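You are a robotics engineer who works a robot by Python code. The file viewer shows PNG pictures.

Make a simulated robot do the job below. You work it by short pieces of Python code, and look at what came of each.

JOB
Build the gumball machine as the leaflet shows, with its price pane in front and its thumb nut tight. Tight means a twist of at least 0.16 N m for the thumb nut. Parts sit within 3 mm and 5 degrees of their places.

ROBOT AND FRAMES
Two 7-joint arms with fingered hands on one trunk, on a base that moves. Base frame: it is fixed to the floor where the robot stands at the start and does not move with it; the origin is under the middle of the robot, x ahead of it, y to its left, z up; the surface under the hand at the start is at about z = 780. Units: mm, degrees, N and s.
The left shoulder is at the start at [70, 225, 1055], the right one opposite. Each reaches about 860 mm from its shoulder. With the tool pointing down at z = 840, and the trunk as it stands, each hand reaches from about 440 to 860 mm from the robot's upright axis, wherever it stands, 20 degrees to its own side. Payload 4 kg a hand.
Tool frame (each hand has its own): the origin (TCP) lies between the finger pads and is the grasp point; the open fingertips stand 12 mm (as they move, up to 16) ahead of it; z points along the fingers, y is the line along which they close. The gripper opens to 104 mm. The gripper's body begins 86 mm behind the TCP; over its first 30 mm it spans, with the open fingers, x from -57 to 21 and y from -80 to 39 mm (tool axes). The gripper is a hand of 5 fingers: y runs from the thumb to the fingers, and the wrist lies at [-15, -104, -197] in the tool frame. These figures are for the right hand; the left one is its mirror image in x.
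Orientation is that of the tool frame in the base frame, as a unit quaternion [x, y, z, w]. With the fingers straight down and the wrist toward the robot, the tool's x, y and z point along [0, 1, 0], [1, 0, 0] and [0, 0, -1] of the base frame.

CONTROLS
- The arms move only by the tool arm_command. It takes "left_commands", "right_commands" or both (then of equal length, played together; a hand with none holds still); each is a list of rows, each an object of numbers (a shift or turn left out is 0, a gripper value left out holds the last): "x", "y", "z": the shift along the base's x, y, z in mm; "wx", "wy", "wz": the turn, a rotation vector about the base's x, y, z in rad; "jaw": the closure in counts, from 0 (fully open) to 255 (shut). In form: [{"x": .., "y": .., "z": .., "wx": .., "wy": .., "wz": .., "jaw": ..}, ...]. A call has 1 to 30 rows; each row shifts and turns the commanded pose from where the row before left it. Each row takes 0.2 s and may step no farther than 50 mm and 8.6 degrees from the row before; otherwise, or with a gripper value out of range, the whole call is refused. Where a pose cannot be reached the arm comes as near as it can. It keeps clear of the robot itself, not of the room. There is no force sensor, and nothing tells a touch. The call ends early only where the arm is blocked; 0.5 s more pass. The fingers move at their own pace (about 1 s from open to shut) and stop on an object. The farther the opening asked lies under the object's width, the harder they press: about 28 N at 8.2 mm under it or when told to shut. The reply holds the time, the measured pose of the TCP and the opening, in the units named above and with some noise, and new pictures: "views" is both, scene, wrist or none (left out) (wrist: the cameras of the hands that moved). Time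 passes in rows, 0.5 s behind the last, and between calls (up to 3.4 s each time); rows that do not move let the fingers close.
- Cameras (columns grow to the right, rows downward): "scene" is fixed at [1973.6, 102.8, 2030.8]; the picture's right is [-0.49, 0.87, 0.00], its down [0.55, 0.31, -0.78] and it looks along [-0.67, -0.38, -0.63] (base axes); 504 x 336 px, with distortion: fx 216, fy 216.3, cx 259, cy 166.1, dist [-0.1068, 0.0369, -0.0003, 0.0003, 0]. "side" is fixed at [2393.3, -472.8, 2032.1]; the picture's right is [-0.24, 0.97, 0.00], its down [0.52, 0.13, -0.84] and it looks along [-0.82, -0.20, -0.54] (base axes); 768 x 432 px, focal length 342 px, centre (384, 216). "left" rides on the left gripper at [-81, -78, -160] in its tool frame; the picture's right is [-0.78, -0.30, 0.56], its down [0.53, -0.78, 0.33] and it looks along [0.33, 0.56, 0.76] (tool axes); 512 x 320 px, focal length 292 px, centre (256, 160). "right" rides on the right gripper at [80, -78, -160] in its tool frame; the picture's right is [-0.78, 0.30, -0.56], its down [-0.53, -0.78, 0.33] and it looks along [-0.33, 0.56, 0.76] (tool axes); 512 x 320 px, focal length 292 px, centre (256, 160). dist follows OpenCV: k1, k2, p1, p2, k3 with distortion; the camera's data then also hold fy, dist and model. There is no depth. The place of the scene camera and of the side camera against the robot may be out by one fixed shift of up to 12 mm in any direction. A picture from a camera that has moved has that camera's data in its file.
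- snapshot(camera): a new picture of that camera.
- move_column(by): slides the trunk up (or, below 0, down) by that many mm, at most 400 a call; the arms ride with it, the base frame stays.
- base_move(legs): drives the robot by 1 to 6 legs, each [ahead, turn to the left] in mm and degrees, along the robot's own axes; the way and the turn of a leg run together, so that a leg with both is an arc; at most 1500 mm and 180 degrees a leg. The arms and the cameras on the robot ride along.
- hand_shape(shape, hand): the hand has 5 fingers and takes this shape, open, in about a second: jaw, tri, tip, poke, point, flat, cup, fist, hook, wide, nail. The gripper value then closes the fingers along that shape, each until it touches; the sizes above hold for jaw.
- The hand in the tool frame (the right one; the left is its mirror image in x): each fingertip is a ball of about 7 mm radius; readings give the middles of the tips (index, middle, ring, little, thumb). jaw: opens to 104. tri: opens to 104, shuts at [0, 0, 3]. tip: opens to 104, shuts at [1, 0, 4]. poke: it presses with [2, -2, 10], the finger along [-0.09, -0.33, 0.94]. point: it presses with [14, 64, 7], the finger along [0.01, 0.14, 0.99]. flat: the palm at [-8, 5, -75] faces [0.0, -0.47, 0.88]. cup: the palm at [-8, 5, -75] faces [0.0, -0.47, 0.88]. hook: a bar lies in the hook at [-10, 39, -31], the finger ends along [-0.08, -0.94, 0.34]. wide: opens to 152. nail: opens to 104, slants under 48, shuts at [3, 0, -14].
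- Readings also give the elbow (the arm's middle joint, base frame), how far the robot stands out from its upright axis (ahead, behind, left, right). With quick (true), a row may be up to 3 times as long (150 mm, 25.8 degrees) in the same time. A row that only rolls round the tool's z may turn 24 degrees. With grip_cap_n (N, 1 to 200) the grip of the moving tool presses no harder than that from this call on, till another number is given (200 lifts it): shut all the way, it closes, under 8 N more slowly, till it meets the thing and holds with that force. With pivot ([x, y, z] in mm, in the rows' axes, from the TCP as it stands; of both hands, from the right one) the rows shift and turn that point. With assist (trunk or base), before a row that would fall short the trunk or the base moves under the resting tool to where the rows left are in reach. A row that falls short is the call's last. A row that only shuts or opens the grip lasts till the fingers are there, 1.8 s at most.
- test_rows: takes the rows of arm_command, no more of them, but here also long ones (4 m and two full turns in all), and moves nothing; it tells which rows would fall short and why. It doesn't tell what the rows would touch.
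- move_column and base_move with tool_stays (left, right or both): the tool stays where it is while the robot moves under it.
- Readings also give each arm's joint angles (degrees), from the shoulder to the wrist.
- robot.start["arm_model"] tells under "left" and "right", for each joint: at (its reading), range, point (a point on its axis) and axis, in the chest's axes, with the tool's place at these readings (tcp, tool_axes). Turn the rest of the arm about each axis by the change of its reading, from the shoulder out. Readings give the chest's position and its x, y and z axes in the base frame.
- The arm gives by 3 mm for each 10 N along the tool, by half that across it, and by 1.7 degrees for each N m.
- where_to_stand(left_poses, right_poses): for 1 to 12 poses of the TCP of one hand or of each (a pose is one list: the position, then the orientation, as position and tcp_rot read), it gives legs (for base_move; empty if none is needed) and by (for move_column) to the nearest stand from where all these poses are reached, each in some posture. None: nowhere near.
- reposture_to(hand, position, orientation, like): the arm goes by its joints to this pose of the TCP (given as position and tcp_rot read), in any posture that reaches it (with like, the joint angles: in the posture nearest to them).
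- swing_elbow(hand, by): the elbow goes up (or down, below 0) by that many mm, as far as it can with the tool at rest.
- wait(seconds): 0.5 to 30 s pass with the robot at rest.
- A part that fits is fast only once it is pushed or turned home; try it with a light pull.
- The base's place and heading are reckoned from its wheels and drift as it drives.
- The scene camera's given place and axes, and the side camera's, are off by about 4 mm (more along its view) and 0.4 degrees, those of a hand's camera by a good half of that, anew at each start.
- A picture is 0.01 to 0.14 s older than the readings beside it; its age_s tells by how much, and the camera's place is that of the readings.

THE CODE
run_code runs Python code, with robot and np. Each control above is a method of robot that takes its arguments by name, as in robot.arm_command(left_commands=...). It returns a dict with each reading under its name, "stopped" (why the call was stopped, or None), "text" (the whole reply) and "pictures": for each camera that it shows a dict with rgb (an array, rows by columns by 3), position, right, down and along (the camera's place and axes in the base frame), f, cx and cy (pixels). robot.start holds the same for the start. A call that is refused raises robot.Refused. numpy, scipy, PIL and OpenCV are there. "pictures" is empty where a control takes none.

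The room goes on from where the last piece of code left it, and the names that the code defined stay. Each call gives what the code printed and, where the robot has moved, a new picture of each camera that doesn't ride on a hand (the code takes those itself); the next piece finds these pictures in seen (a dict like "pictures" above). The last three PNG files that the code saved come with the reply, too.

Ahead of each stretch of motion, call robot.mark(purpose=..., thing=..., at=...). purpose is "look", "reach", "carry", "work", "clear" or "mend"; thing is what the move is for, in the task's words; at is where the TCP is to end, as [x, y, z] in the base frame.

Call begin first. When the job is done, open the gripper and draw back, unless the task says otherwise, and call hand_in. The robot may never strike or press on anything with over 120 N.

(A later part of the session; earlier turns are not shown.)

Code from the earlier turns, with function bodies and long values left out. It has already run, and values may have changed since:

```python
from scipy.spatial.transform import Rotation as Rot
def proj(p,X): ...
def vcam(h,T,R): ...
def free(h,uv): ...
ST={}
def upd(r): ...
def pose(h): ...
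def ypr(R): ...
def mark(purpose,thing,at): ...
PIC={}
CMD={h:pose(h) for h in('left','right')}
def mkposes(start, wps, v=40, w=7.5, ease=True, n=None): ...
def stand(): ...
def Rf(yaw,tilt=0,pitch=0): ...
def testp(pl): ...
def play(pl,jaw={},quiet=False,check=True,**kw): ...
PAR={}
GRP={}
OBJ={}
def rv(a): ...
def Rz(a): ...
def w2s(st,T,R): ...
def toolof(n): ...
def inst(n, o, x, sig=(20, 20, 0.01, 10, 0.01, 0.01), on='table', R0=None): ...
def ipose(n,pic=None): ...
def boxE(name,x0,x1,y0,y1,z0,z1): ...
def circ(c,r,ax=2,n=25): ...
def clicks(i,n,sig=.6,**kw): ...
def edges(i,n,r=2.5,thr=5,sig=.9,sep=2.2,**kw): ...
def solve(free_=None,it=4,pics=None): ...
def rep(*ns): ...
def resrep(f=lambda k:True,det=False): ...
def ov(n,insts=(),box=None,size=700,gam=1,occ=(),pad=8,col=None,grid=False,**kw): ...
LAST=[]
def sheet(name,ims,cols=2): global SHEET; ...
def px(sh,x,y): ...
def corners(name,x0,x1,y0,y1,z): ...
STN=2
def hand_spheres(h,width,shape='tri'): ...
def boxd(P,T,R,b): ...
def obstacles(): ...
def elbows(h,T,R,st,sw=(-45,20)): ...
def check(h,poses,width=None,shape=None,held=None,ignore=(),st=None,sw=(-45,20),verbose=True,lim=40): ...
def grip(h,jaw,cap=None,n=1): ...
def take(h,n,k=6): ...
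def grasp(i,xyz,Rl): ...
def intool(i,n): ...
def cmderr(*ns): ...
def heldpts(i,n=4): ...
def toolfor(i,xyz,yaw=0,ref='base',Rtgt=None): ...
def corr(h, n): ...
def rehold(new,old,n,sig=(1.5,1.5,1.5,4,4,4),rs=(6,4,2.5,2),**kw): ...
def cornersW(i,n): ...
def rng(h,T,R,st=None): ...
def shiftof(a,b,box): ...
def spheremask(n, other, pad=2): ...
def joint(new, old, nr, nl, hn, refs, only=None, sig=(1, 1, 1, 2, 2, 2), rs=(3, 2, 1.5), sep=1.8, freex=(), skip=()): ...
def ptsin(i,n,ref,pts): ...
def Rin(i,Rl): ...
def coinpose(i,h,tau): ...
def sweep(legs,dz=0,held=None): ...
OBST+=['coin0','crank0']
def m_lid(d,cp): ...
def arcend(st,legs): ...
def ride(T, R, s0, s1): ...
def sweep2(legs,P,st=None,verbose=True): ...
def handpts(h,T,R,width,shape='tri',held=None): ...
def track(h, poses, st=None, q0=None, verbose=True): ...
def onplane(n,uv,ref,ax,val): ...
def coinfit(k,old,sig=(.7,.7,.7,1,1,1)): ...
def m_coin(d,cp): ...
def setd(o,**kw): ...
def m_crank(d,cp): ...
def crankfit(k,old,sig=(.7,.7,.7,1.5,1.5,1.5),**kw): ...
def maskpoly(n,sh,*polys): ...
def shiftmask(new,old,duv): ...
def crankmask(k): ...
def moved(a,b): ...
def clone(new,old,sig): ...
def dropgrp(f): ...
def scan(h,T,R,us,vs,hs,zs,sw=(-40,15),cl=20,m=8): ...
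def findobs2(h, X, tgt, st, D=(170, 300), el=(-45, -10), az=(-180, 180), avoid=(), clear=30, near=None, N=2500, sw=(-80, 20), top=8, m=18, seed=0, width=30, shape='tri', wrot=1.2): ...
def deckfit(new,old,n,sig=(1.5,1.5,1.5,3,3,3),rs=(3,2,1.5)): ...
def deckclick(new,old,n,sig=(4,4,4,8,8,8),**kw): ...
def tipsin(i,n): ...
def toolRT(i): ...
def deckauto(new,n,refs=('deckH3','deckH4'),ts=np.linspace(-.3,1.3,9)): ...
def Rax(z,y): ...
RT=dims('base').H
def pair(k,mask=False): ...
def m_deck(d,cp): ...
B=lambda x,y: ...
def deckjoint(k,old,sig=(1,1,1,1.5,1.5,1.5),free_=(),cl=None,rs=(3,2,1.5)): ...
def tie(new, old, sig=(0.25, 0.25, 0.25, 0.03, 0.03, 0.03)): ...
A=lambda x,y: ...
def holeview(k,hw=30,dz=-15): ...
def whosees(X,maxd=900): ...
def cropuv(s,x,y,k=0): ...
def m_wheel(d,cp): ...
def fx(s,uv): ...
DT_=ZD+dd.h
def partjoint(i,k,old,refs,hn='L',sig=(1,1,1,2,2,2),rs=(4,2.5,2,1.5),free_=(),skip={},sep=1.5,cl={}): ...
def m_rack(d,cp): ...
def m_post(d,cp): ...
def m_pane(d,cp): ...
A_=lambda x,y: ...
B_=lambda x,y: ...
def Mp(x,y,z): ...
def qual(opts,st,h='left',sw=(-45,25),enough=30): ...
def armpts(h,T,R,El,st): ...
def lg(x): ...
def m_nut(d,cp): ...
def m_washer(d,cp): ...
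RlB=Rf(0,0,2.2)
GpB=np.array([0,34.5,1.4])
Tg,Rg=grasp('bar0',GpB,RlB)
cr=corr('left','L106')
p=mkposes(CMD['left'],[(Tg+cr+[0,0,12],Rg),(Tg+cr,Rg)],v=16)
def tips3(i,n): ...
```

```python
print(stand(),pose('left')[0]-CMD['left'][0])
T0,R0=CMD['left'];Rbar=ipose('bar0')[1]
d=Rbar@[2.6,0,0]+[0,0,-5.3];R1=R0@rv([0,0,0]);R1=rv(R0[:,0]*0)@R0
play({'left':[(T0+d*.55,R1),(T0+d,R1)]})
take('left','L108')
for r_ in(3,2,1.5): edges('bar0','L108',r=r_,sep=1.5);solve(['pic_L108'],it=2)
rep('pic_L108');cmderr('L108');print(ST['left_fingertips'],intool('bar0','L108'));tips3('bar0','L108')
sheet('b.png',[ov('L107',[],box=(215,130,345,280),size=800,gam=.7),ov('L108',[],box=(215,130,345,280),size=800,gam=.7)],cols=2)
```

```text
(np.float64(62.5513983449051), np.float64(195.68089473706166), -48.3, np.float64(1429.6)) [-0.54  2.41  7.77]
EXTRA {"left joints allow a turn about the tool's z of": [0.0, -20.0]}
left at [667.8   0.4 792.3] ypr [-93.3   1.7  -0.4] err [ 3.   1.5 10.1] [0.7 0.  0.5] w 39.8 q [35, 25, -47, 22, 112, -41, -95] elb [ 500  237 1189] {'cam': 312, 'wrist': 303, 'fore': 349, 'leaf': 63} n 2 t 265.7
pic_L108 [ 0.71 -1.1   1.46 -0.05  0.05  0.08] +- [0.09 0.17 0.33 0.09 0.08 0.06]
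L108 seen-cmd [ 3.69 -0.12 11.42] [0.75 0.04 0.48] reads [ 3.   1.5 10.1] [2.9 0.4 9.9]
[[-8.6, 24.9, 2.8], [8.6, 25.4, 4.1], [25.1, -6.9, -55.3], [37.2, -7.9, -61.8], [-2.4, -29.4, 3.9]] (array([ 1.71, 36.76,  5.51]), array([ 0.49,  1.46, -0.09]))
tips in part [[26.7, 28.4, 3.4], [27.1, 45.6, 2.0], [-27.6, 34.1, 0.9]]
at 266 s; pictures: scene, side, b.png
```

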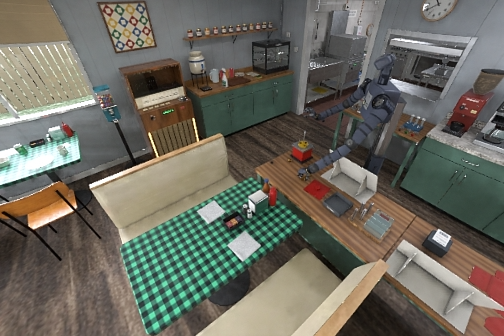

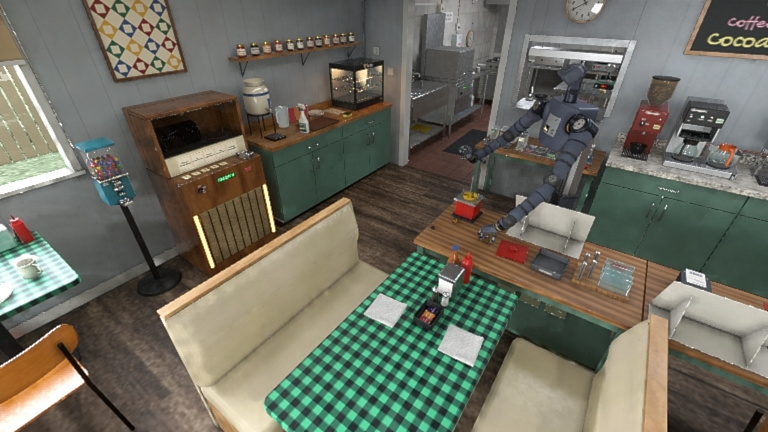

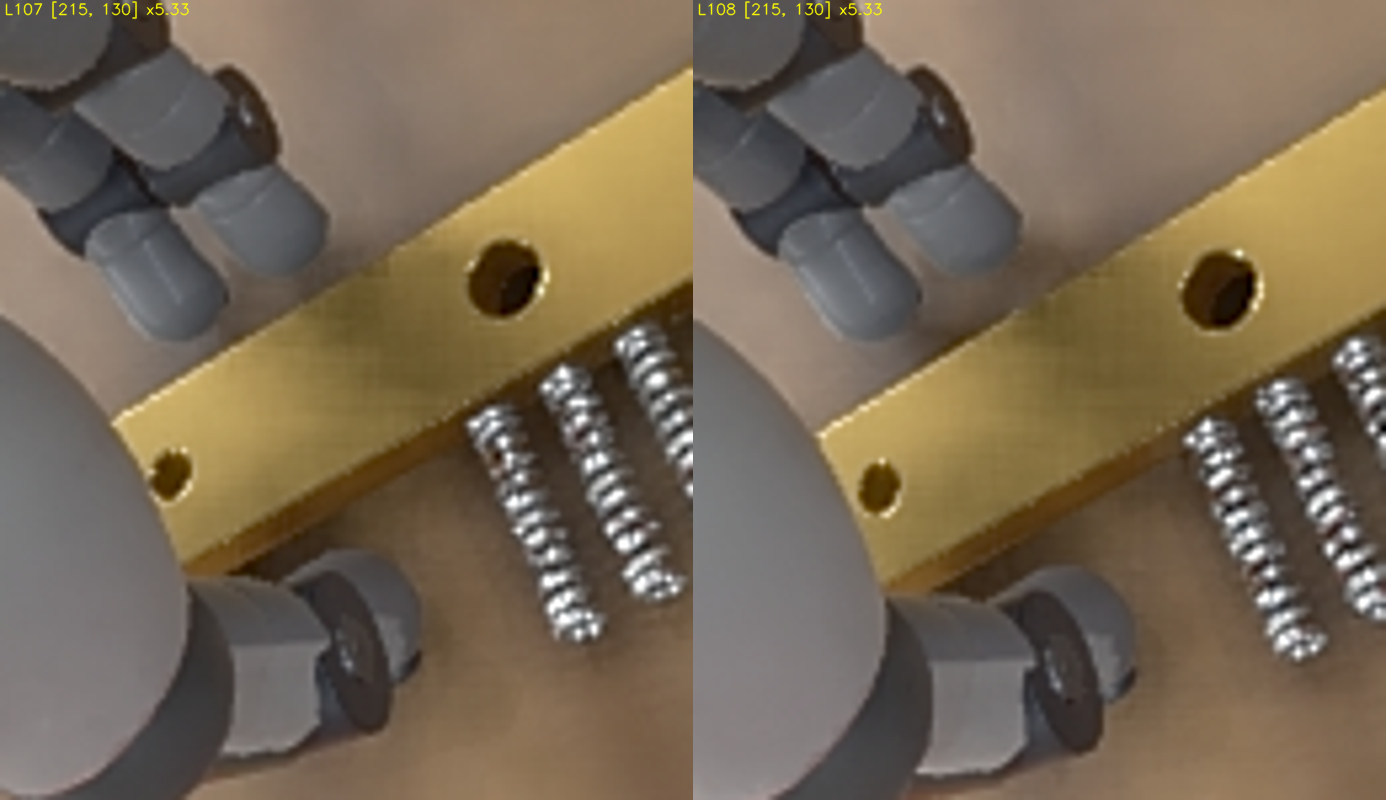

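```python
T0,R0=CMD['left'];R1=R0@rv([0,0,0]);R1=Rz(ypr(R0)[0])@Rf(0,0,ypr(R0)[1]-4.2)
print(ypr(R0),ypr(R1))
T1=T0+Rbar@[-.8,-.8,0]+[0,0,5.5-2.1]
play({'left':[(T1,R1)]})
print(ST['left_fingertips'])
grip('left',255,cap=20)
take('left','L109')
inst('barG','bar',PAR['p_bar0']['x'].copy(),(3,3,.5,4,1,2))
for r_ in(5,3,2,1.5): edges('barG','L109',r=r_,sep=1.5);solve(['p_barG','pic_L109'],it=2)
rep('p_bar0','p_barG','pic_L109');cmderr('L109');print(intool('barG','L109'));tips3('barG','L109')
sheet('b.png',[ov('L109',['barG'],size=800,pad=20),ov('L109',[],box=(215,130,345,280),size=800,gam=.7)],cols=2)
```

```text
[-93.75   2.49  -0.36] [-93.75  -1.71   0.  ]
EXTRA {"left joints allow a turn about the tool's z of": [0.0, -10.0]}
left at [666.   -1.5 791.6] ypr [-93.7  -1.2   0.1] err [ 2.  -1.2  6. ] [-0.5 -0.   0.1] w 34.3 q [35, 27, -52, 28, 107, -38, -86] elb [ 501  246 1188] {'cam': 301, 'wrist': 295, 'fore': 338, 'leaf': 63} n 1 t 266.4
[[-8.8, 22.2, 2.4], [9.0, 24.5, 2.5], [25.1, -6.9, -55.3], [37.2, -7.9, -61.8], [3.7, -21.5, 1.9]]
left w 17.0 [[-8.9, 20.2, 4.9], [8.8, 18.5, 5.0], [25.1, -6.9, -55.3], [37.2, -7.9, -61.8], [-0.4, -18.8, 4.2]] t 267.3 None {}
p_bar0 [633.06   1.54   8.25 -93.2   -0.36  -0.29] +- [0.09 0.09 0.14 0.08 0.13 0.38]
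p_barG [631.12   0.17   8.24 -95.65   1.84   1.4 ] +- [0.69 0.71 0.43 0.32 0.63 0.7 ]
pic_L109 [ 0.11  0.07  0.   -0.    0.02  0.  ] +- [0.68 0.68 0.49 0.09 0.09 0.09]
L109 seen-cmd [ 1.5  -4.86  7.36] [-1.06 -0.08  0.16] reads [ 0.6 -5.3  8.4] [ 2.2 -4.5  6.4]
(array([ 2.64, 36.25,  3.53]), array([ 2.63,  0.66, -1.76]))
tips in part [[23.3, 28.1, -0.9], [20.8, 45.7, -1.5], [-16.1, 34.9, -0.9]]
at 267 s; pictures: scene, side, b.png
```

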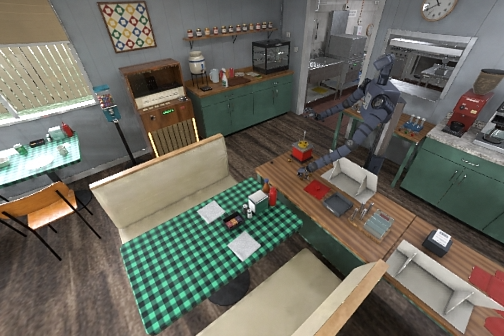

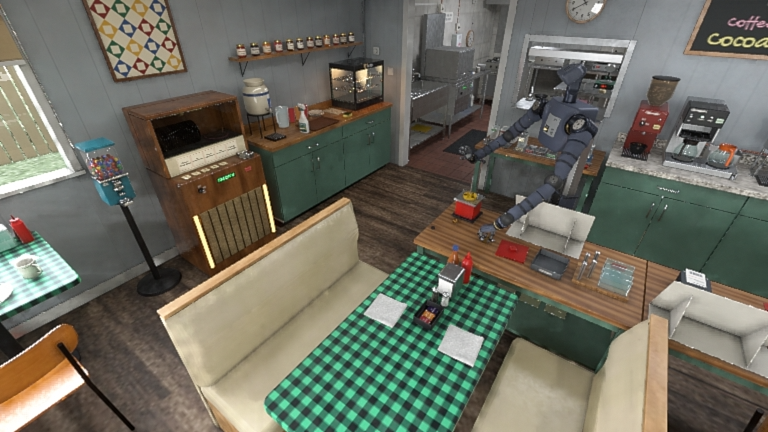

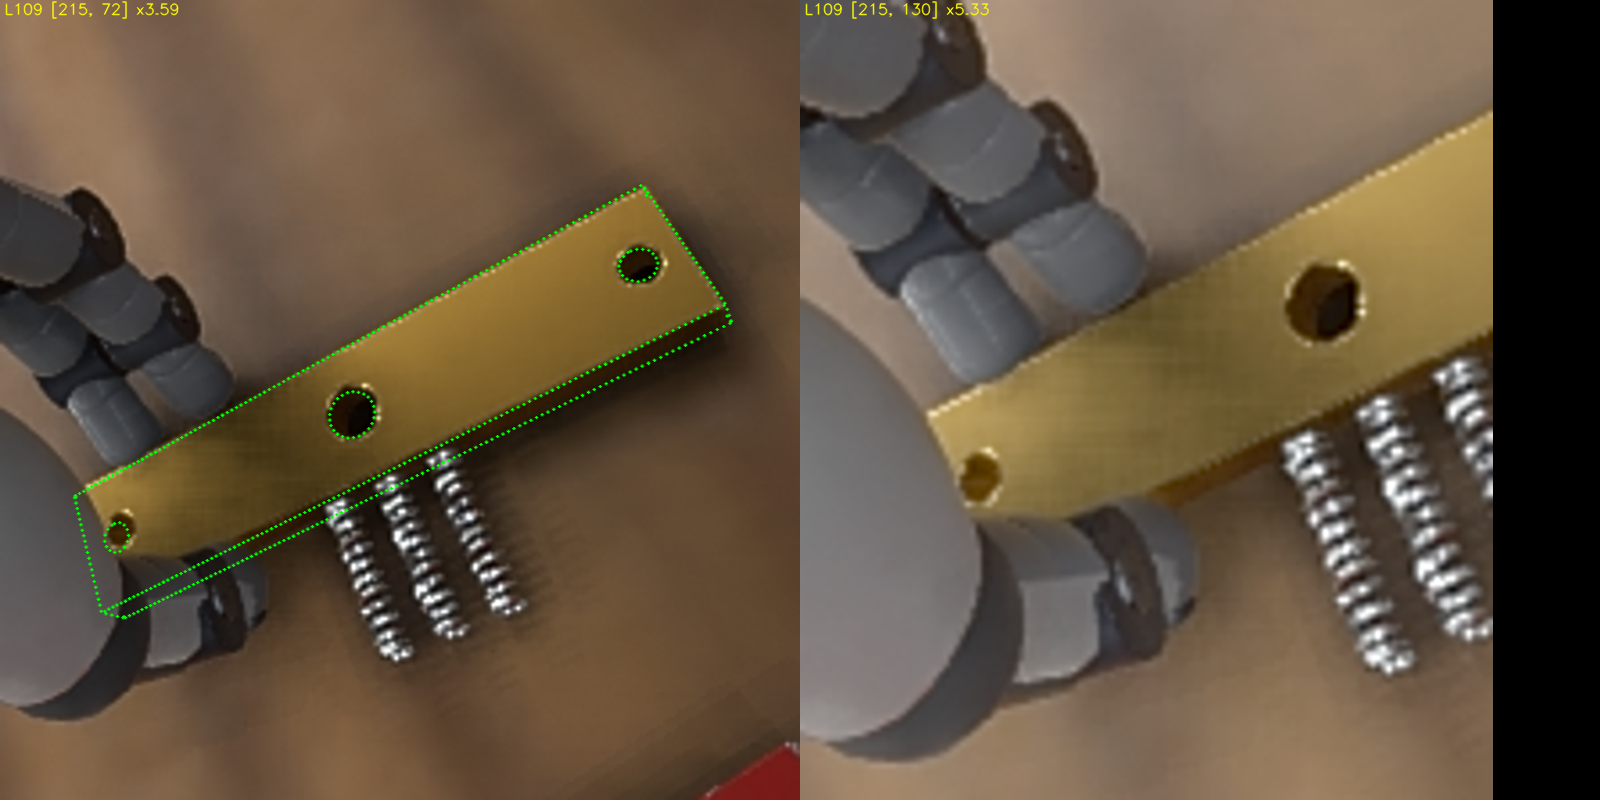

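```python
Tb,Rb=ipose('base');ZB=DT_+2+27.7+8
mark('carry','brush bar',w2s(STN,Tb+Rb@[0,35,ZB+3],Rb)[0])
T0,R0=CMD['left']
play({'left':[(T0+[0,0,z],R0) for z in(5,11,18,28,42,55)]})
take('left','L110');print(ST['left_fingertips'])
rehold('barH','barG','L109',sig=(3,3,3,6,6,6),rs=())
sheet('b.png',[ov('L110',['barH'],box=(215,80,430,280),size=800),ov('L110',[],box=(215,80,430,280),size=800)],cols=2)
```

```text
EXTRA {"left joints allow a turn about the tool's z of": [30.0, -10.0]}
left at [664.    1.4 841.6] ypr [-93.8  -1.5   0.4] err [0.1 1.7 1. ] [-0.2 -0.3 -0. ] w 16.0 q [35, 40, -62, 52, 102, -33, -64] elb [ 533  305 1219] {'cam': 302, 'wrist': 296, 'fore': 338, 'leaf': 103} n 6 t 268.9
[[-9.3, 16.7, 3.6], [9.4, 17.9, 4.6], [26.0, -6.0, -63.7], [36.2, -6.8, -69.4], [-0.1, -15.9, 2.6]]

TCP in part (array([ 2.64, 36.25,  3.53]), array([ 2.63,  0.66, -1.76])) rel (array([170.37, 226.72,   8.24]), array([-94.07,   1.4 ,   1.84]))
at 269 s; pictures: scene, side, b.png
```

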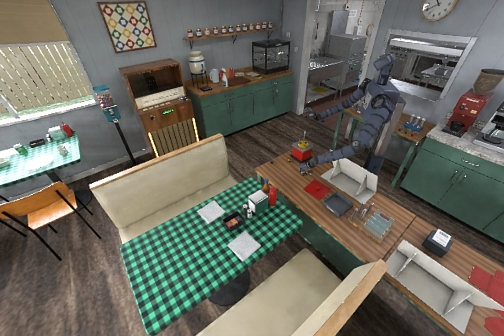

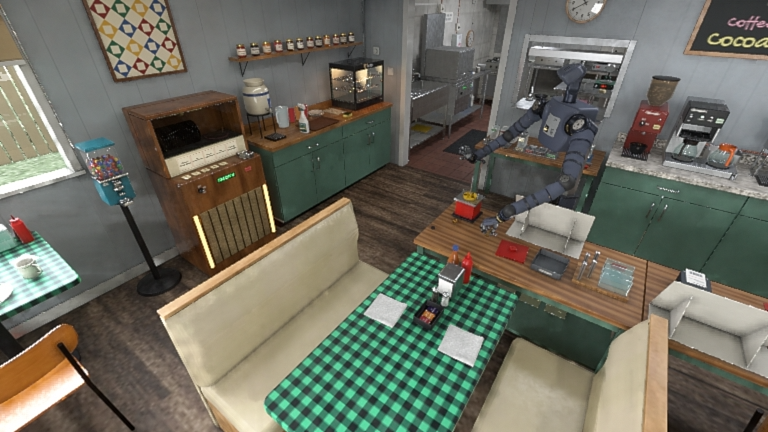

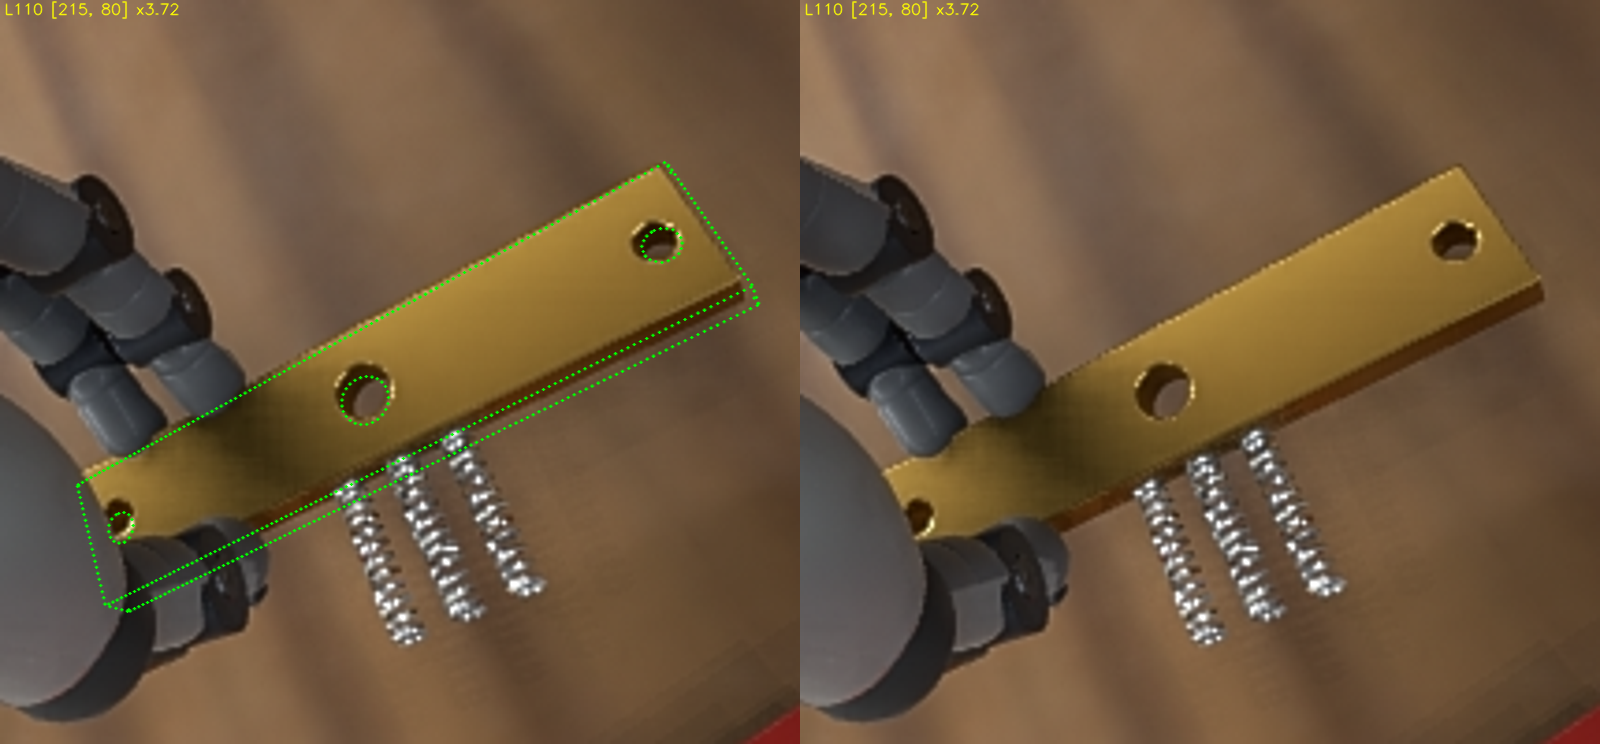

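```python
def m_bar(d,cp):
    e={**boxE('o',-d.w,d.w,-d.l,d.l,-d.t,0),'hole':circ((0,0,0),d.r),'hL':circ((0,d.py,0),d.r2,n=13),'hR':circ((0,-d.py,0),d.r2,n=13),'uhole':circ((0,0,-d.t),d.r),'uL':circ((0,d.py,-d.t),d.r2,n=13),'uR':circ((0,-d.py,-d.t),d.r2,n=13)}
    return dict(e=e,b=[(-d.w,d.w,-d.l,d.l,-d.t,0)],p={**corners('t',-d.w,d.w,-d.l,d.l,0),**corners('b',-d.w,d.w,-d.l,d.l,-d.t),'hole':(0,0,0),'uhole':(0,0,-d.t),'hL':(0,d.py,0),'hR':(0,-d.py,0),'uL':(0,d.py,-d.t),'uR':(0,-d.py,-d.t),'sL':(-40.2,10,-4),'sM':(-40.2,0,-4),'sR':(-40.2,-10,-4)})
OBJ['bar']['fn']=m_bar
dropgrp(lambda k:k[0] in('bar0','barG'))
setd('bar',w=(12,.1),l=(59,.2),t=(8,.15),r=(4.9,.3),r2=(3.3,.3),py=(52,.05))
B_=lambda x,y:px('b',x,y)
clicks('barH','L110',tFR=B_(1540,275),tBR=B_(1460,165),bFR=B_(1543,298),hole=B_(1165,391),hR=B_(1457,241),hL=B_(918,518),sL=B_(1208,636),sM=B_(1267,612),sR=B_(1326,587))
solve(['p_barH'],it=4)
maskpoly('L110','b',[(800,300),(1050,340),(1050,420),(960,470),(800,470)],[(800,470),(900,480),(900,535),(1080,505),(1080,720),(800,720)],[(1120,470),(1270,420),(1350,600),(1190,660)])
for r_ in(2,1.5): edges('barH','L110',r=r_,sep=1.5);solve(['p_barH','d_bar'],it=2,pics=['L110'])
rep('d_bar','p_barH');resrep(lambda k:k[0]=='barH',det=True);print(intool('barH','L110'));tips3('barH','L110')
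sheet('a.png',[ov('L110',['barH'],box=(215,80,430,280),size=1000)],cols=1)
OBST.remove('bar0')
Tp,Rp=toolfor('barH',[0,0,RT+20]);print(Tp,ypr(Rp),rng('left',Tp,Rp))
# places the left hand will visit
LH=[(Mp(0,35,z),Rf(-1.5,0,0)) for z in(955,1020,1100)]+[(Mp(x,y,z),Rf(yw,0,0)) for x in(-66,66) for y in(-66,66) for z in(1014,1060) for yw in(-91.5,)]+[(Mp(x,y,z),Rf(yw,0,0)) for x,y,yw in((-66,0,0),(66,0,0),(0,66,-90),(0,-66,-90)) for z in(1013,1070,1135)]
AV=np.vstack([handpts('left',T,R,30) for T,R in LH])
Xs=np.array([Mp(0,0,1085),Mp(0,0,1060),Mp(0,-52,955),Mp(0,52,955),Mp(-66,-66,920),Mp(-66,66,920),Mp(66,-66,920),Mp(-66,-66,1030),Mp(-66,66,1030),Mp(66,-66,1030),Mp(66,66,1030)])
o=findobs2('right',Xs,Mp(0,0,990),stand(),D=(220,360),el=(-12,25),az=(-175,-80),avoid=AV,clear=25,N=9000,m=12,wrot=.5)
```

```text
d_bar w=12.02(0.06) l=59.03(0.13) t=7.96(0.14) r=4.94(0.12) r2=3.32(0.10) py=52.01(0.05)
p_barH [-35.74  -1.14   7.94  -0.96   1.31   3.5 ] +- [0.11 0.18 0.37 0.21 0.59 0.45]
('barH', 'L110', 'c') 18 med|r| 0.31 [-0.   1.  -0.6  0.2  0.4  0.6 -0.3 -0.3 -0.8  0.3 -0.2 -0.5  0.1  1.  -0.1  0.7  0.3  0.5]; ('barH', 'L110', 'e') {'otF': (0.06, 69), 'otB': (0.03, 76), 'otR': (0.08, 22), 'obF': (-0.02, 57), 'ovFR': (-0.11, 1), 'hole': (0.06, 30), 'hL': (0.07, 9), 'hR': (-0.06, 23)}

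(array([-0.14, 36.33,  4.68]), array([ 1.75,  2.05, -5.23]))
tips in part [[16.9, 27.3, 2.5], [17.7, 45.8, -0.1], [-15.9, 35.5, 1.5]]
[ 452.4  -182.46 1098.02] [-0.38  2.05 -5.23] sw -93..56 best 25 at 26 q=[95, 6, -122, 94, 63, -86, 145]
401 [ 305. -295. 1016.] z [ 0.93 -0.18 -0.32] y [0.36 0.66 0.66] D,el,az,ang,mg [ 336   -5 -174   48   23]
404 [ 330. -287.  938.] z [ 0.79  0.51 -0.35] y [ 0.61 -0.56  0.56] D,el,az,ang,mg [ 310    4 -171   62   34]
405 [ 307. -311. 1028.] z [ 0.83  0.13 -0.53] y [0.45 0.38 0.81] D,el,az,ang,mg [ 350    7 -169   41   43]
408 [ 313. -352. 1030.] z [ 0.88  0.16 -0.44] y [0.31 0.49 0.81] D,el,az,ang,mg [ 358    3 -159   42   30]
412 [ 309. -292. 1017.] z [ 0.74  0.12 -0.66] y [0.56 0.44 0.7 ] D,el,az,ang,mg [ 346   10 -171   49   47]
414 [ 329. -189.  970.] z [ 0.8   0.59 -0.11] y [ 0.42 -0.68 -0.6 ] D,el,az,ang,mg [ 276   23 -170  128   54]
420 [ 315. -353. 1010.] z [ 0.8   0.04 -0.6 ] y [0.45 0.63 0.63] D,el,az,ang,mg [ 357    4 -160   54   39]
420 [ 315. -286.  951.] z [ 0.73  0.62 -0.29] y [ 0.67 -0.72  0.17] D,el,az,ang,mg [ 319   13 -165   85   39]
at 269 s; pictures: a.png
```

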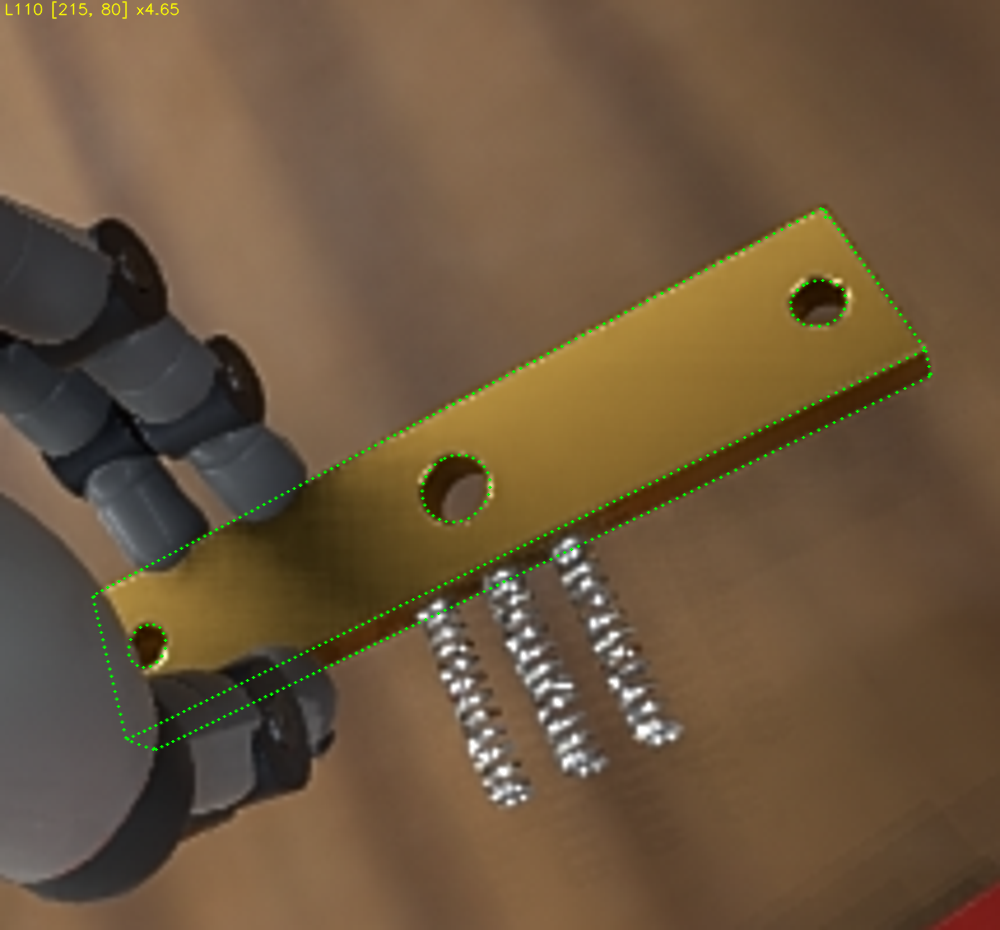

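```python
upd(robot.wait(seconds=1.5));take('left','L111');PIC['L111']['mask']=PIC['L110']['mask'].copy()
clone('barH2','barH',(2,2,2,4,4,4))
for r_ in(3,2,1.5): edges('barH2','L111',r=r_,sep=1.5);solve(['p_barH2'],it=2,pics=['L111'])
rep('p_barH','p_barH2');print(intool('barH2','L111'));tips3('barH2','L111')
for b in[(370,115,420,165),(290,165,335,205),(310,205,365,260)]: print(shiftof('L110','L111',b))
```

```text
p_barH [-35.74  -1.14   7.94  -0.96   1.31   3.5 ] +- [0.11 0.18 0.37 0.21 0.59 0.45]
p_barH2 [-35.32  -1.82   7.63   0.15   1.34   3.14] +- [0.11 0.17 0.37 0.29 0.56 0.65]
(array([-0.13, 35.89,  4.64]), array([ 2.86,  1.98, -4.91]))
tips in part [[17.1, 27.2, 2.4], [17.5, 45.7, -0.1], [-15.7, 35.3, 1.0]]
[0.79 1.82]
[-0.22  0.96]
[-0.95  1.49]
at 270 s; pictures: scene, side
```

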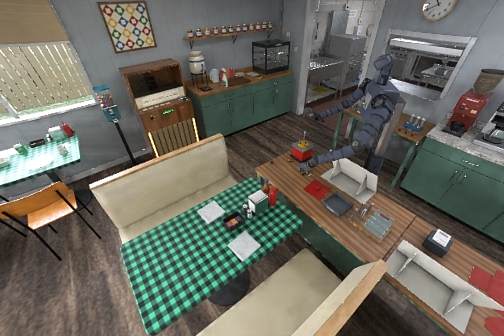

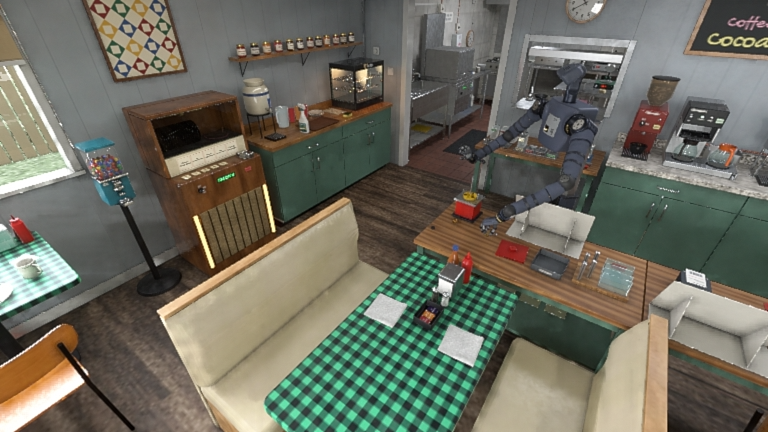

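```python
Xs=np.array([Mp(0,0,1090),Mp(0,55,1090),Mp(0,-55,1090),Mp(0,-52,950),Mp(0,52,950),Mp(-66,-66,918),Mp(-66,66,918),Mp(66,-66,918),Mp(-66,-66,1035),Mp(-66,66,1035),Mp(66,-66,1035),Mp(66,66,1035)])
tg=Mp(0,0,1000);bs=[b for k,v in obstacles().items() for b in v if k not in('rampM','boxM')]+[(Mp(0,0,918),Rb,(-80,80,-80,80,0,120))];S_=hand_spheres('right',26,'tri');st_=stand()
def obscost(x,R0,verbose=False):
    T=x[:3];R=rv(x[3:])@R0;c=vcam('right',T,R);f=free('right',proj(c,Xs));Pp=S_[:,:3]@R.T+T
    av=(np.linalg.norm(Pp[:,None]-AV[None,:,:3],axis=2)-S_[:,3][:,None]-AV[None,:,3]).min();cl=min((boxd(Pp,*b)-S_[:,3]).min() for b in bs)
    e=elbows('right',T,R,st_,(-80,20));mg=-30 if e is None or not len(e[2]) else min(e[5].max(),e[3][:,3].min()-25);d=c['position']-tg;D=np.linalg.norm(d);el=np.degrees(np.arcsin(d[2]/D));az=np.degrees(np.arctan2(d[1],d[0]))
    if verbose: print(T.round(),R[:,2].round(2),R[:,1].round(2),'cam',c['position'].round(),'D,el,az',round(D),round(el),round(az),'free',f.round(),'av',round(av),'cl',round(cl),'mg',round(mg),'turn',round(np.degrees(Rot.from_matrix(R@CMD['right'][1].T).magnitude())))
    return D+8*np.clip(6-f,0,None).sum()+5*max(0,40-av)+5*max(0,32-cl)+5*max(0,15-mg)+1.2*abs((az+360)%360-220)+1.5*abs(el-3)+.3*np.degrees(Rot.from_matrix(R@CMD['right'][1].T).magnitude())
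best_=[]
rg=np.random.default_rng(1)
for oo in o[:6]:
    x=np.r_[oo[1],0,0,0];c0=obscost(x,oo[2])
    for it in range(700):
        y=x+rg.normal(size=6)*np.r_[[10]*3,[3]*3]*rg.choice([.3,1,2]);c1=obscost(y,oo[2])
        if c1<c0: x,c0=y,c1
    obscost(x,oo[2],True);best_.append((c0,x[:3],rv(x[3:])@oo[2]));print(round(c0))
```

```text
[ 311. -314. 1040.] [ 0.92 -0.25 -0.3 ] [0.39 0.65 0.65] cam [ 131. -266.  981.] D,el,az 327 -3 -172 free [ 39.  57.  15. 107.  76.  55.   6.  86.  50.  23.  72.  72.] av 40 cl 44 mg 24 turn 48
389
[ 315. -272.  933.] [ 0.72  0.57 -0.41] [ 0.69 -0.5   0.53] cam [ 140. -271. 1017.] D,el,az 319 3 -171 free [ 19.  30.   8.  16. 114.  21.  95.   8.  59.  69.  67.  89.] av 52 cl 32 mg 19 turn 65
376
[ 317. -289. 1017.] [ 0.9   0.22 -0.37] [0.3  0.32 0.9 ] cam [ 125. -274.  988.] D,el,az 334 -2 -171 free [ 21.  61.   8.  37. 106.   7.  35.  26.  26. 105.  31.  87.] av 40 cl 36 mg 27 turn 34
389
[ 310. -345. 1012.] [ 0.83 -0.01 -0.56] [0.52 0.38 0.77] cam [ 121. -299. 1015.] D,el,az 343 3 -167 free [ 61.  20.  29. 108.  88. 107.   9. 104.  33.   9.  34.  61.] av 40 cl 51 mg 38 turn 40
388
[ 312. -295.  976.] [ 0.83  0.06 -0.56] [ 0.56 -0.15  0.81] cam [ 139. -214. 1015.] D,el,az 316 3 179 free [39.  8. 62. 75. 84. 43. 23. 80. 15. 40. 37. 65.] av 41 cl 38 mg 36 turn 34
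376
[ 312. -239.  985.] [0.57 0.73 0.37] [ 0.56 -0.02 -0.83] cam [ 225. -408. 1024.] D,el,az 297 5 -141 free [ 57.  92.   8.  62.  45.  59.   9.   9. 105.  59.  53. 123.] av 41 cl 36 mg 24 turn 166
351
at 270 s; pictures: none, as the robot has not moved
```

```python
def optobs(Xs_,tg_,AV_,az0=220,el0=3,waz=.8,wel=1.0,seeds=(),top=120,n=600,wturn=.4,cl0=30,av0=35):
    bs=[b for k,v in obstacles().items() for b in v if k not in('rampM','boxM')]+([(Mp(0,0,918),Rb,(-78,78,-78,78,0,top))] if top else []);S_=hand_spheres('right',26,'tri');st_=stand();out=[];rg=np.random.default_rng(2)
    bs=[b for b in bs if np.linalg.norm(b[0][:2]-tg_[:2])<200 or b[2][3]>1000]
    def cost(x,R0,verbose=False):
        T=x[:3];R=rv(x[3:])@R0;c=vcam('right',T,R);uv=proj(c,Xs_);f=free('right',uv)-np.clip(-uv,0,None).sum(1)-np.clip(uv-[511,319],0,None).sum(1);Pp=S_[:,:3]@R.T+T
        av=(np.linalg.norm(Pp[:,None]-AV_[None,:,:3],axis=2)-S_[:,3][:,None]-AV_[None,:,3]).min();cl=min((boxd(Pp,*b)-S_[:,3]).min() for b in bs)
        e=elbows('right',T,R,st_,(-80,20));mg=-30 if e is None or not len(e[2]) else min(e[5].max(),e[3][:,3].min()-20);d=c['position']-tg_;D=np.linalg.norm(d);el=np.degrees(np.arcsin(d[2]/D));az=np.degrees(np.arctan2(d[1],d[0]));tn=np.degrees(Rot.from_matrix(R@CMD['right'][1].T).magnitude())
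        if verbose: print(T.round(),R[:,2].round(2),R[:,1].round(2),'cam',c['position'].round(),'D,el,az',round(D),round(el),round(az),'free',f.round(),'av',round(av),'cl',round(cl),'mg',round(mg),'turn',round(tn),end=' ')
        return D+6*np.clip(6-f,0,None).sum()+5*max(0,av0-av)+5*max(0,cl0-cl)+5*max(0,15-mg)+waz*abs((az+360)%360-az0)+wel*abs(el-el0)+wturn*tn
    for T,R in seeds:
        x=np.r_[T,0,0,0];c0=cost(x,R)
        for it in range(n):
            y=x+rg.normal(size=6)*np.r_[[10]*3,[3]*3]*rg.choice([.3,1,2.5]);c1=cost(y,R)
            if c1<c0: x,c0=y,c1
        cost(x,R,True);print(round(c0));out.append((c0,x[:3],rv(x[3:])@R))
    return out
SEEDS=[(np.array([400,-360,1080.]),Rax([.95,.2,-.25],[0,0,1])),(np.array([400,-350,1040.]),Rax([.92,-.1,-.3],[.39,.65,.65])),(np.array([420,-370,1060.]),Rax([.9,.1,-.4],[.3,.4,.8])),(np.array([380,-345,1000.]),Rax([.8,.2,-.5],[.5,.1,.8]))]
AVb=np.vstack([handpts('left',T,R,30,held=heldpts('barH2')) for T,R in LH[:3]])
ob=optobs(np.array([Mp(0,0,1095),Mp(0,-55,1090),Mp(0,-52,945),Mp(0,52,945)]),Mp(0,0,1020),AVb,el0=5,seeds=SEEDS,top=0)
```

```text
[ 432. -335. 1005.] [ 0.78  0.16 -0.61] [0.58 0.2  0.79] cam [ 243. -297. 1035.] D,el,az 225 4 -160 free [ 8. 55. 98.  7.] av 35 cl 65 mg 18 turn 40 258
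[ 429. -352. 1036.] [ 0.93 -0.08 -0.37] [0.33 0.61 0.72] cam [ 242. -324.  991.] D,el,az 238 -7 -154 free [34. 24. 67.  9.] av 36 cl 91 mg 15 turn 44 279
[ 439. -333. 1016.] [ 0.71  0.17 -0.69] [0.66 0.21 0.72] cam [ 254. -299. 1066.] D,el,az 220 12 -159 free [10. 51. 88.  6.] av 35 cl 68 mg 26 turn 46 261
[ 427. -333. 1004.] [ 0.77  0.18 -0.61] [0.6  0.12 0.79] cam [ 240. -293. 1042.] D,el,az 227 6 -162 free [ 9. 61. 92.  7.] av 36 cl 65 mg 22 turn 41 261
at 270 s; pictures: none, as the robot has not moved
```

```python
OB2=(ob[0][1],ob[0][2]);HP=heldpts('barH2')
Tp,Rp=toolfor('barH2',[0,0,RT+8+9]);print(Tp,ypr(Rp))
wp=[(np.array([655,-25,940.]),Rf(-88,0,-1)),(np.array([610,-80,1050.]),Rf(-65,-2,0)),(np.array([530,-140,1108.]),Rf(-32,-4,1)),(Tp,Rp)]
pl=mkposes(CMD['left'],wp,v=28,w=6);print(len(pl))
check('left',pl,width=16,shape='tri',held=HP,sw=(-60,30))
pr=mkposes(CMD['right'],[(np.array([370,-365,1070.]),rv(np.degrees(Rot.from_matrix(OB2[1]@CMD['right'][1].T).as_rotvec())*.55)@CMD['right'][1]),OB2],v=20,w=5);check('right',pr,width=26,sw=(-80,20))
dn=[(Tp+[0,0,-z],Rp) for z in(50,100,140)]
print(testp({'left':pl+dn,'right':pr}))
for p in pl[::3]+dn: print(p[0].round(),rng('left',*p))
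```

```text
[ 452.4  -182.9  1094.98] [ 0.73  1.98 -4.91]
21
check 21 {'arm-leaf': (34, 0, ''), 'held-base': (17, 19, ''), 'hand-base': (25, 20, 16)}
check 11 {}
True
[664.  -3. 854.] sw -124..55 best 53 at -34 q=[24, 33, -30, 55, 75, -46, -60]
[656. -22. 932.] sw -128..43 best 69 at -16 q=[31, 47, -50, 74, 75, -40, -32]
[ 635.  -53. 1005.] sw -126..38 best 53 at -43 q=[20, 35, -22, 90, 47, -61, -11]
[ 600.  -89. 1062.] sw -117..39 best 42 at -50 q=[23, 31, -24, 102, 30, -73, 17]
[ 557. -122. 1099.] sw -108..41 best 36 at -26 q=[46, 39, -59, 108, 27, -79, 64]
[ 514. -150. 1108.] sw -107..50 best 36 at 12 q=[88, 29, -111, 106, 43, -78, 114]
[ 473. -173. 1103.] sw -98..51 best 28 at 21 q=[93, 13, -118, 99, 56, -85, 137]
[ 452. -183. 1045.] sw -103..54 best 26 at 16 q=[83, 7, -117, 88, 54, -89, 143]
[ 452. -183.  995.] sw -104..45 best 28 at 15 q=[77, 5, -118, 82, 49, -86, 143]
[ 452. -183.  955.] sw -106..43 best 28 at 6 q=[68, 5, -113, 76, 40, -86, 139]
at 270 s; pictures: scene, side
```

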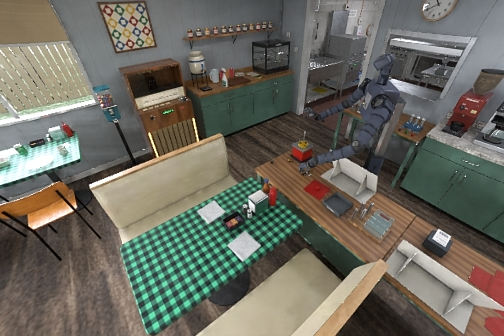

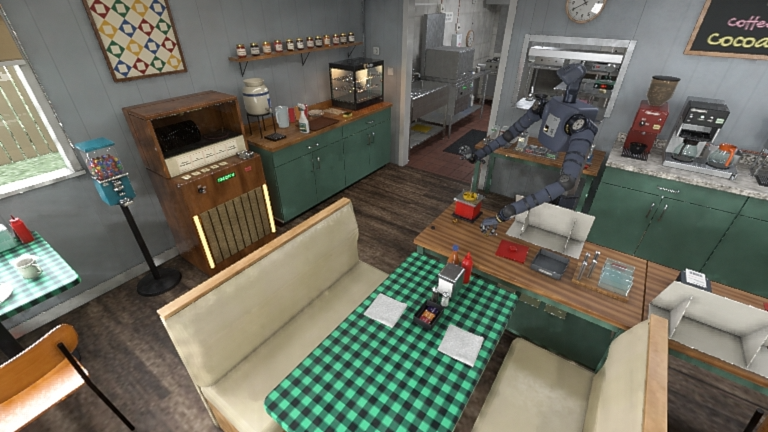

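```python
play({'left':pl,'right':pr})
pair(112);PIC['L112']['mask']=PIC['L110']['mask'].copy()
T,R=toolRT('barH2');inst('bar112','bar',[*T,0,0,0],(1.5,1.5,1.5,3,3,3),on='@L112',R0=R)
sheet('a.png',[ov('L112',['bar112','deckM','base','wheelM'],box=(200,40,480,320),size=800,occ=['deckM','bodyM','bar112']),ov('R112',['bar112','deckM','base','wheelM'],box=(0,0,320,320),size=800,occ=['wheelM','deckM','bodyM'])],cols=2)
```

```text
EXTRA {"left joints allow a turn about the tool's z of": [280.0, -50.0], "right joints allow a turn about the tool's z of": [120.0, -20.0]}
left at [ 452.2 -180.7 1096.2] ypr [ 0.8  1.9 -4.7] err [-0.2  2.2  1.2] [0.2 0.  0.1] w 16.1 q [54, 10, -72, 93, 16, -115, 112] elb [ 490  118 1242] {'cam': 174, 'wrist': 93, 'fore': 180, 'leaf': 146} n 21 t 275.0
right at [ 432.9 -334.9 1004. ] ypr [19.  52.4 -6.4] err [ 0.8 -0.2 -1.1] [-0.1  0.  -0.3] w 26.5 q [44, 22, -68, 39, -4, 53, 46] elb [  10 -247 1209] {'cam': 205, 'wrist': 157, 'fore': 239, 'leaf': 460} n 21 t 275.0
at 275 s; pictures: scene, side, a.png
```

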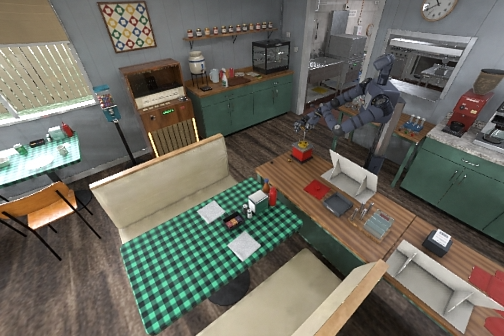

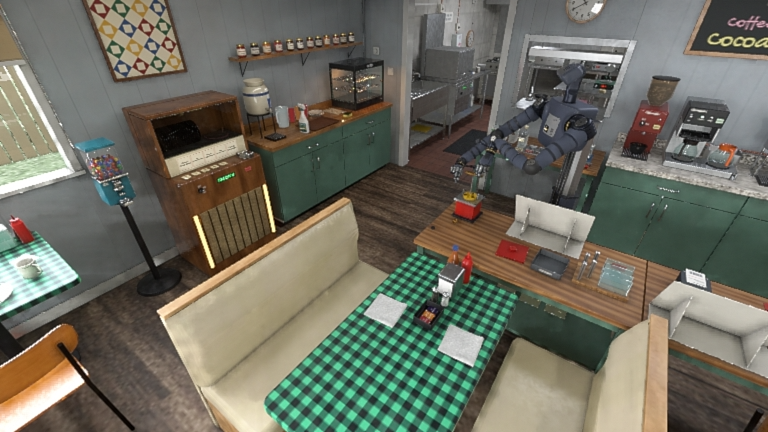

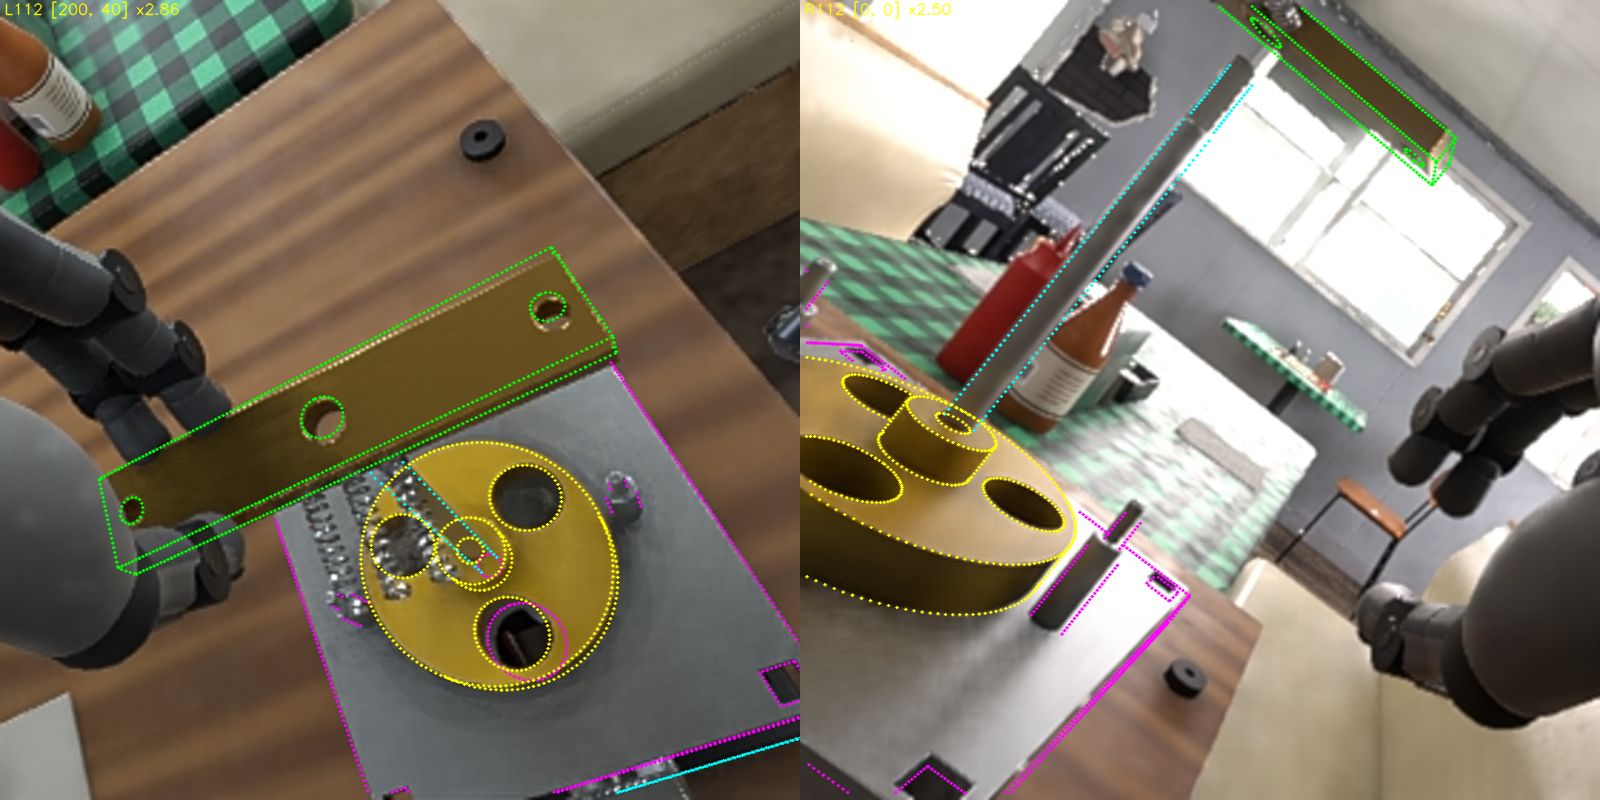

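```python
RF3={'base':dict(only=('rod','thr')),'deckM':dict(skip=('u','big','hole','ob')),'wheelM':dict(sep=1.5)}
partjoint('bar112',112,'barH2',RF3,sig=(1.5,1.5,1.5,3,3,3),free_=('p_wheelM',))
rep('p_wheelM');print(intool('bar112','L112'));print('hole bottom rel tip',ptsin('bar112','L112','base',[(0,0,-8)])-[0,0,RT])
X=ipose('base')[0]+[0,0,RT]
sheet('a.png',[ov('L112',['bar112','base'],box=(225,110,425,260),size=800,gam=.7),ov('R112',['bar112','base'],box=(140,0,280,100),size=800,gam=.7)],cols=2)
sheet('b.png',[ov('R112',['wheelM','deckM','base'],box=(0,130,170,320),size=800,gam=.7,occ=['wheelM','deckM']),ov('R112',[],box=(140,0,280,100),size=800,gam=.7)],cols=2)
```

```text
('bar112', 'L112', 'e') 272 med|r| 0.27 ; ('base', 'L112', 'e') 17 med|r| 0.09 ; ('deckM', 'L112', 'e') 197 med|r| 0.17 ; ('wheelM', 'L112', 'e') 276 med|r| 0.23 ; ('bar112', 'R112', 'e') 228 med|r| 0.58 ; ('base', 'R112', 'e') 216 med|r| 0.51 ; ('deckM', 'R112', 'e') 199 med|r| 0.23 ; ('wheelM', 'R112', 'e') 368 med|r| 0.24 ; 
pic_L112 [-0.55  0.51  0.77 -0.07 -0.01 -0.04] +- [0.24 0.17 0.25 0.06 0.08 0.06]
pic_R112 [-1.75 -1.15 -0.87 -0.05  0.05 -0.04] +- [0.22 0.07 0.18 0.04 0.06 0.06]
p_bar112 [-34.79  -2.31   9.4    1.18  -1.36  -0.26] +- [0.08 0.12 0.25 0.12 0.3  0.17]
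rel base [ -0.93   2.8  310.24] ypr [-1.09 -1.4   0.01]
L112 seen-cmd [-0.38  2.44  1.95] [ 0.16  0.05 -0.02] reads [-0.2  2.2  1.2] [0.5 1.7 1.1]
p_wheelM [ -0.23   0.39 138.58  -1.54  -0.08  -0.24] +- [0.06 0.05 0.08 0.12 0.11 0.1 ]
(array([-0.18, 35.51,  6.56]), array([ 3.92,  0.54, -4.67]))
hole bottom rel tip [[-0.74  2.8   9.04]]
at 275 s; pictures: a.png, b.png
```

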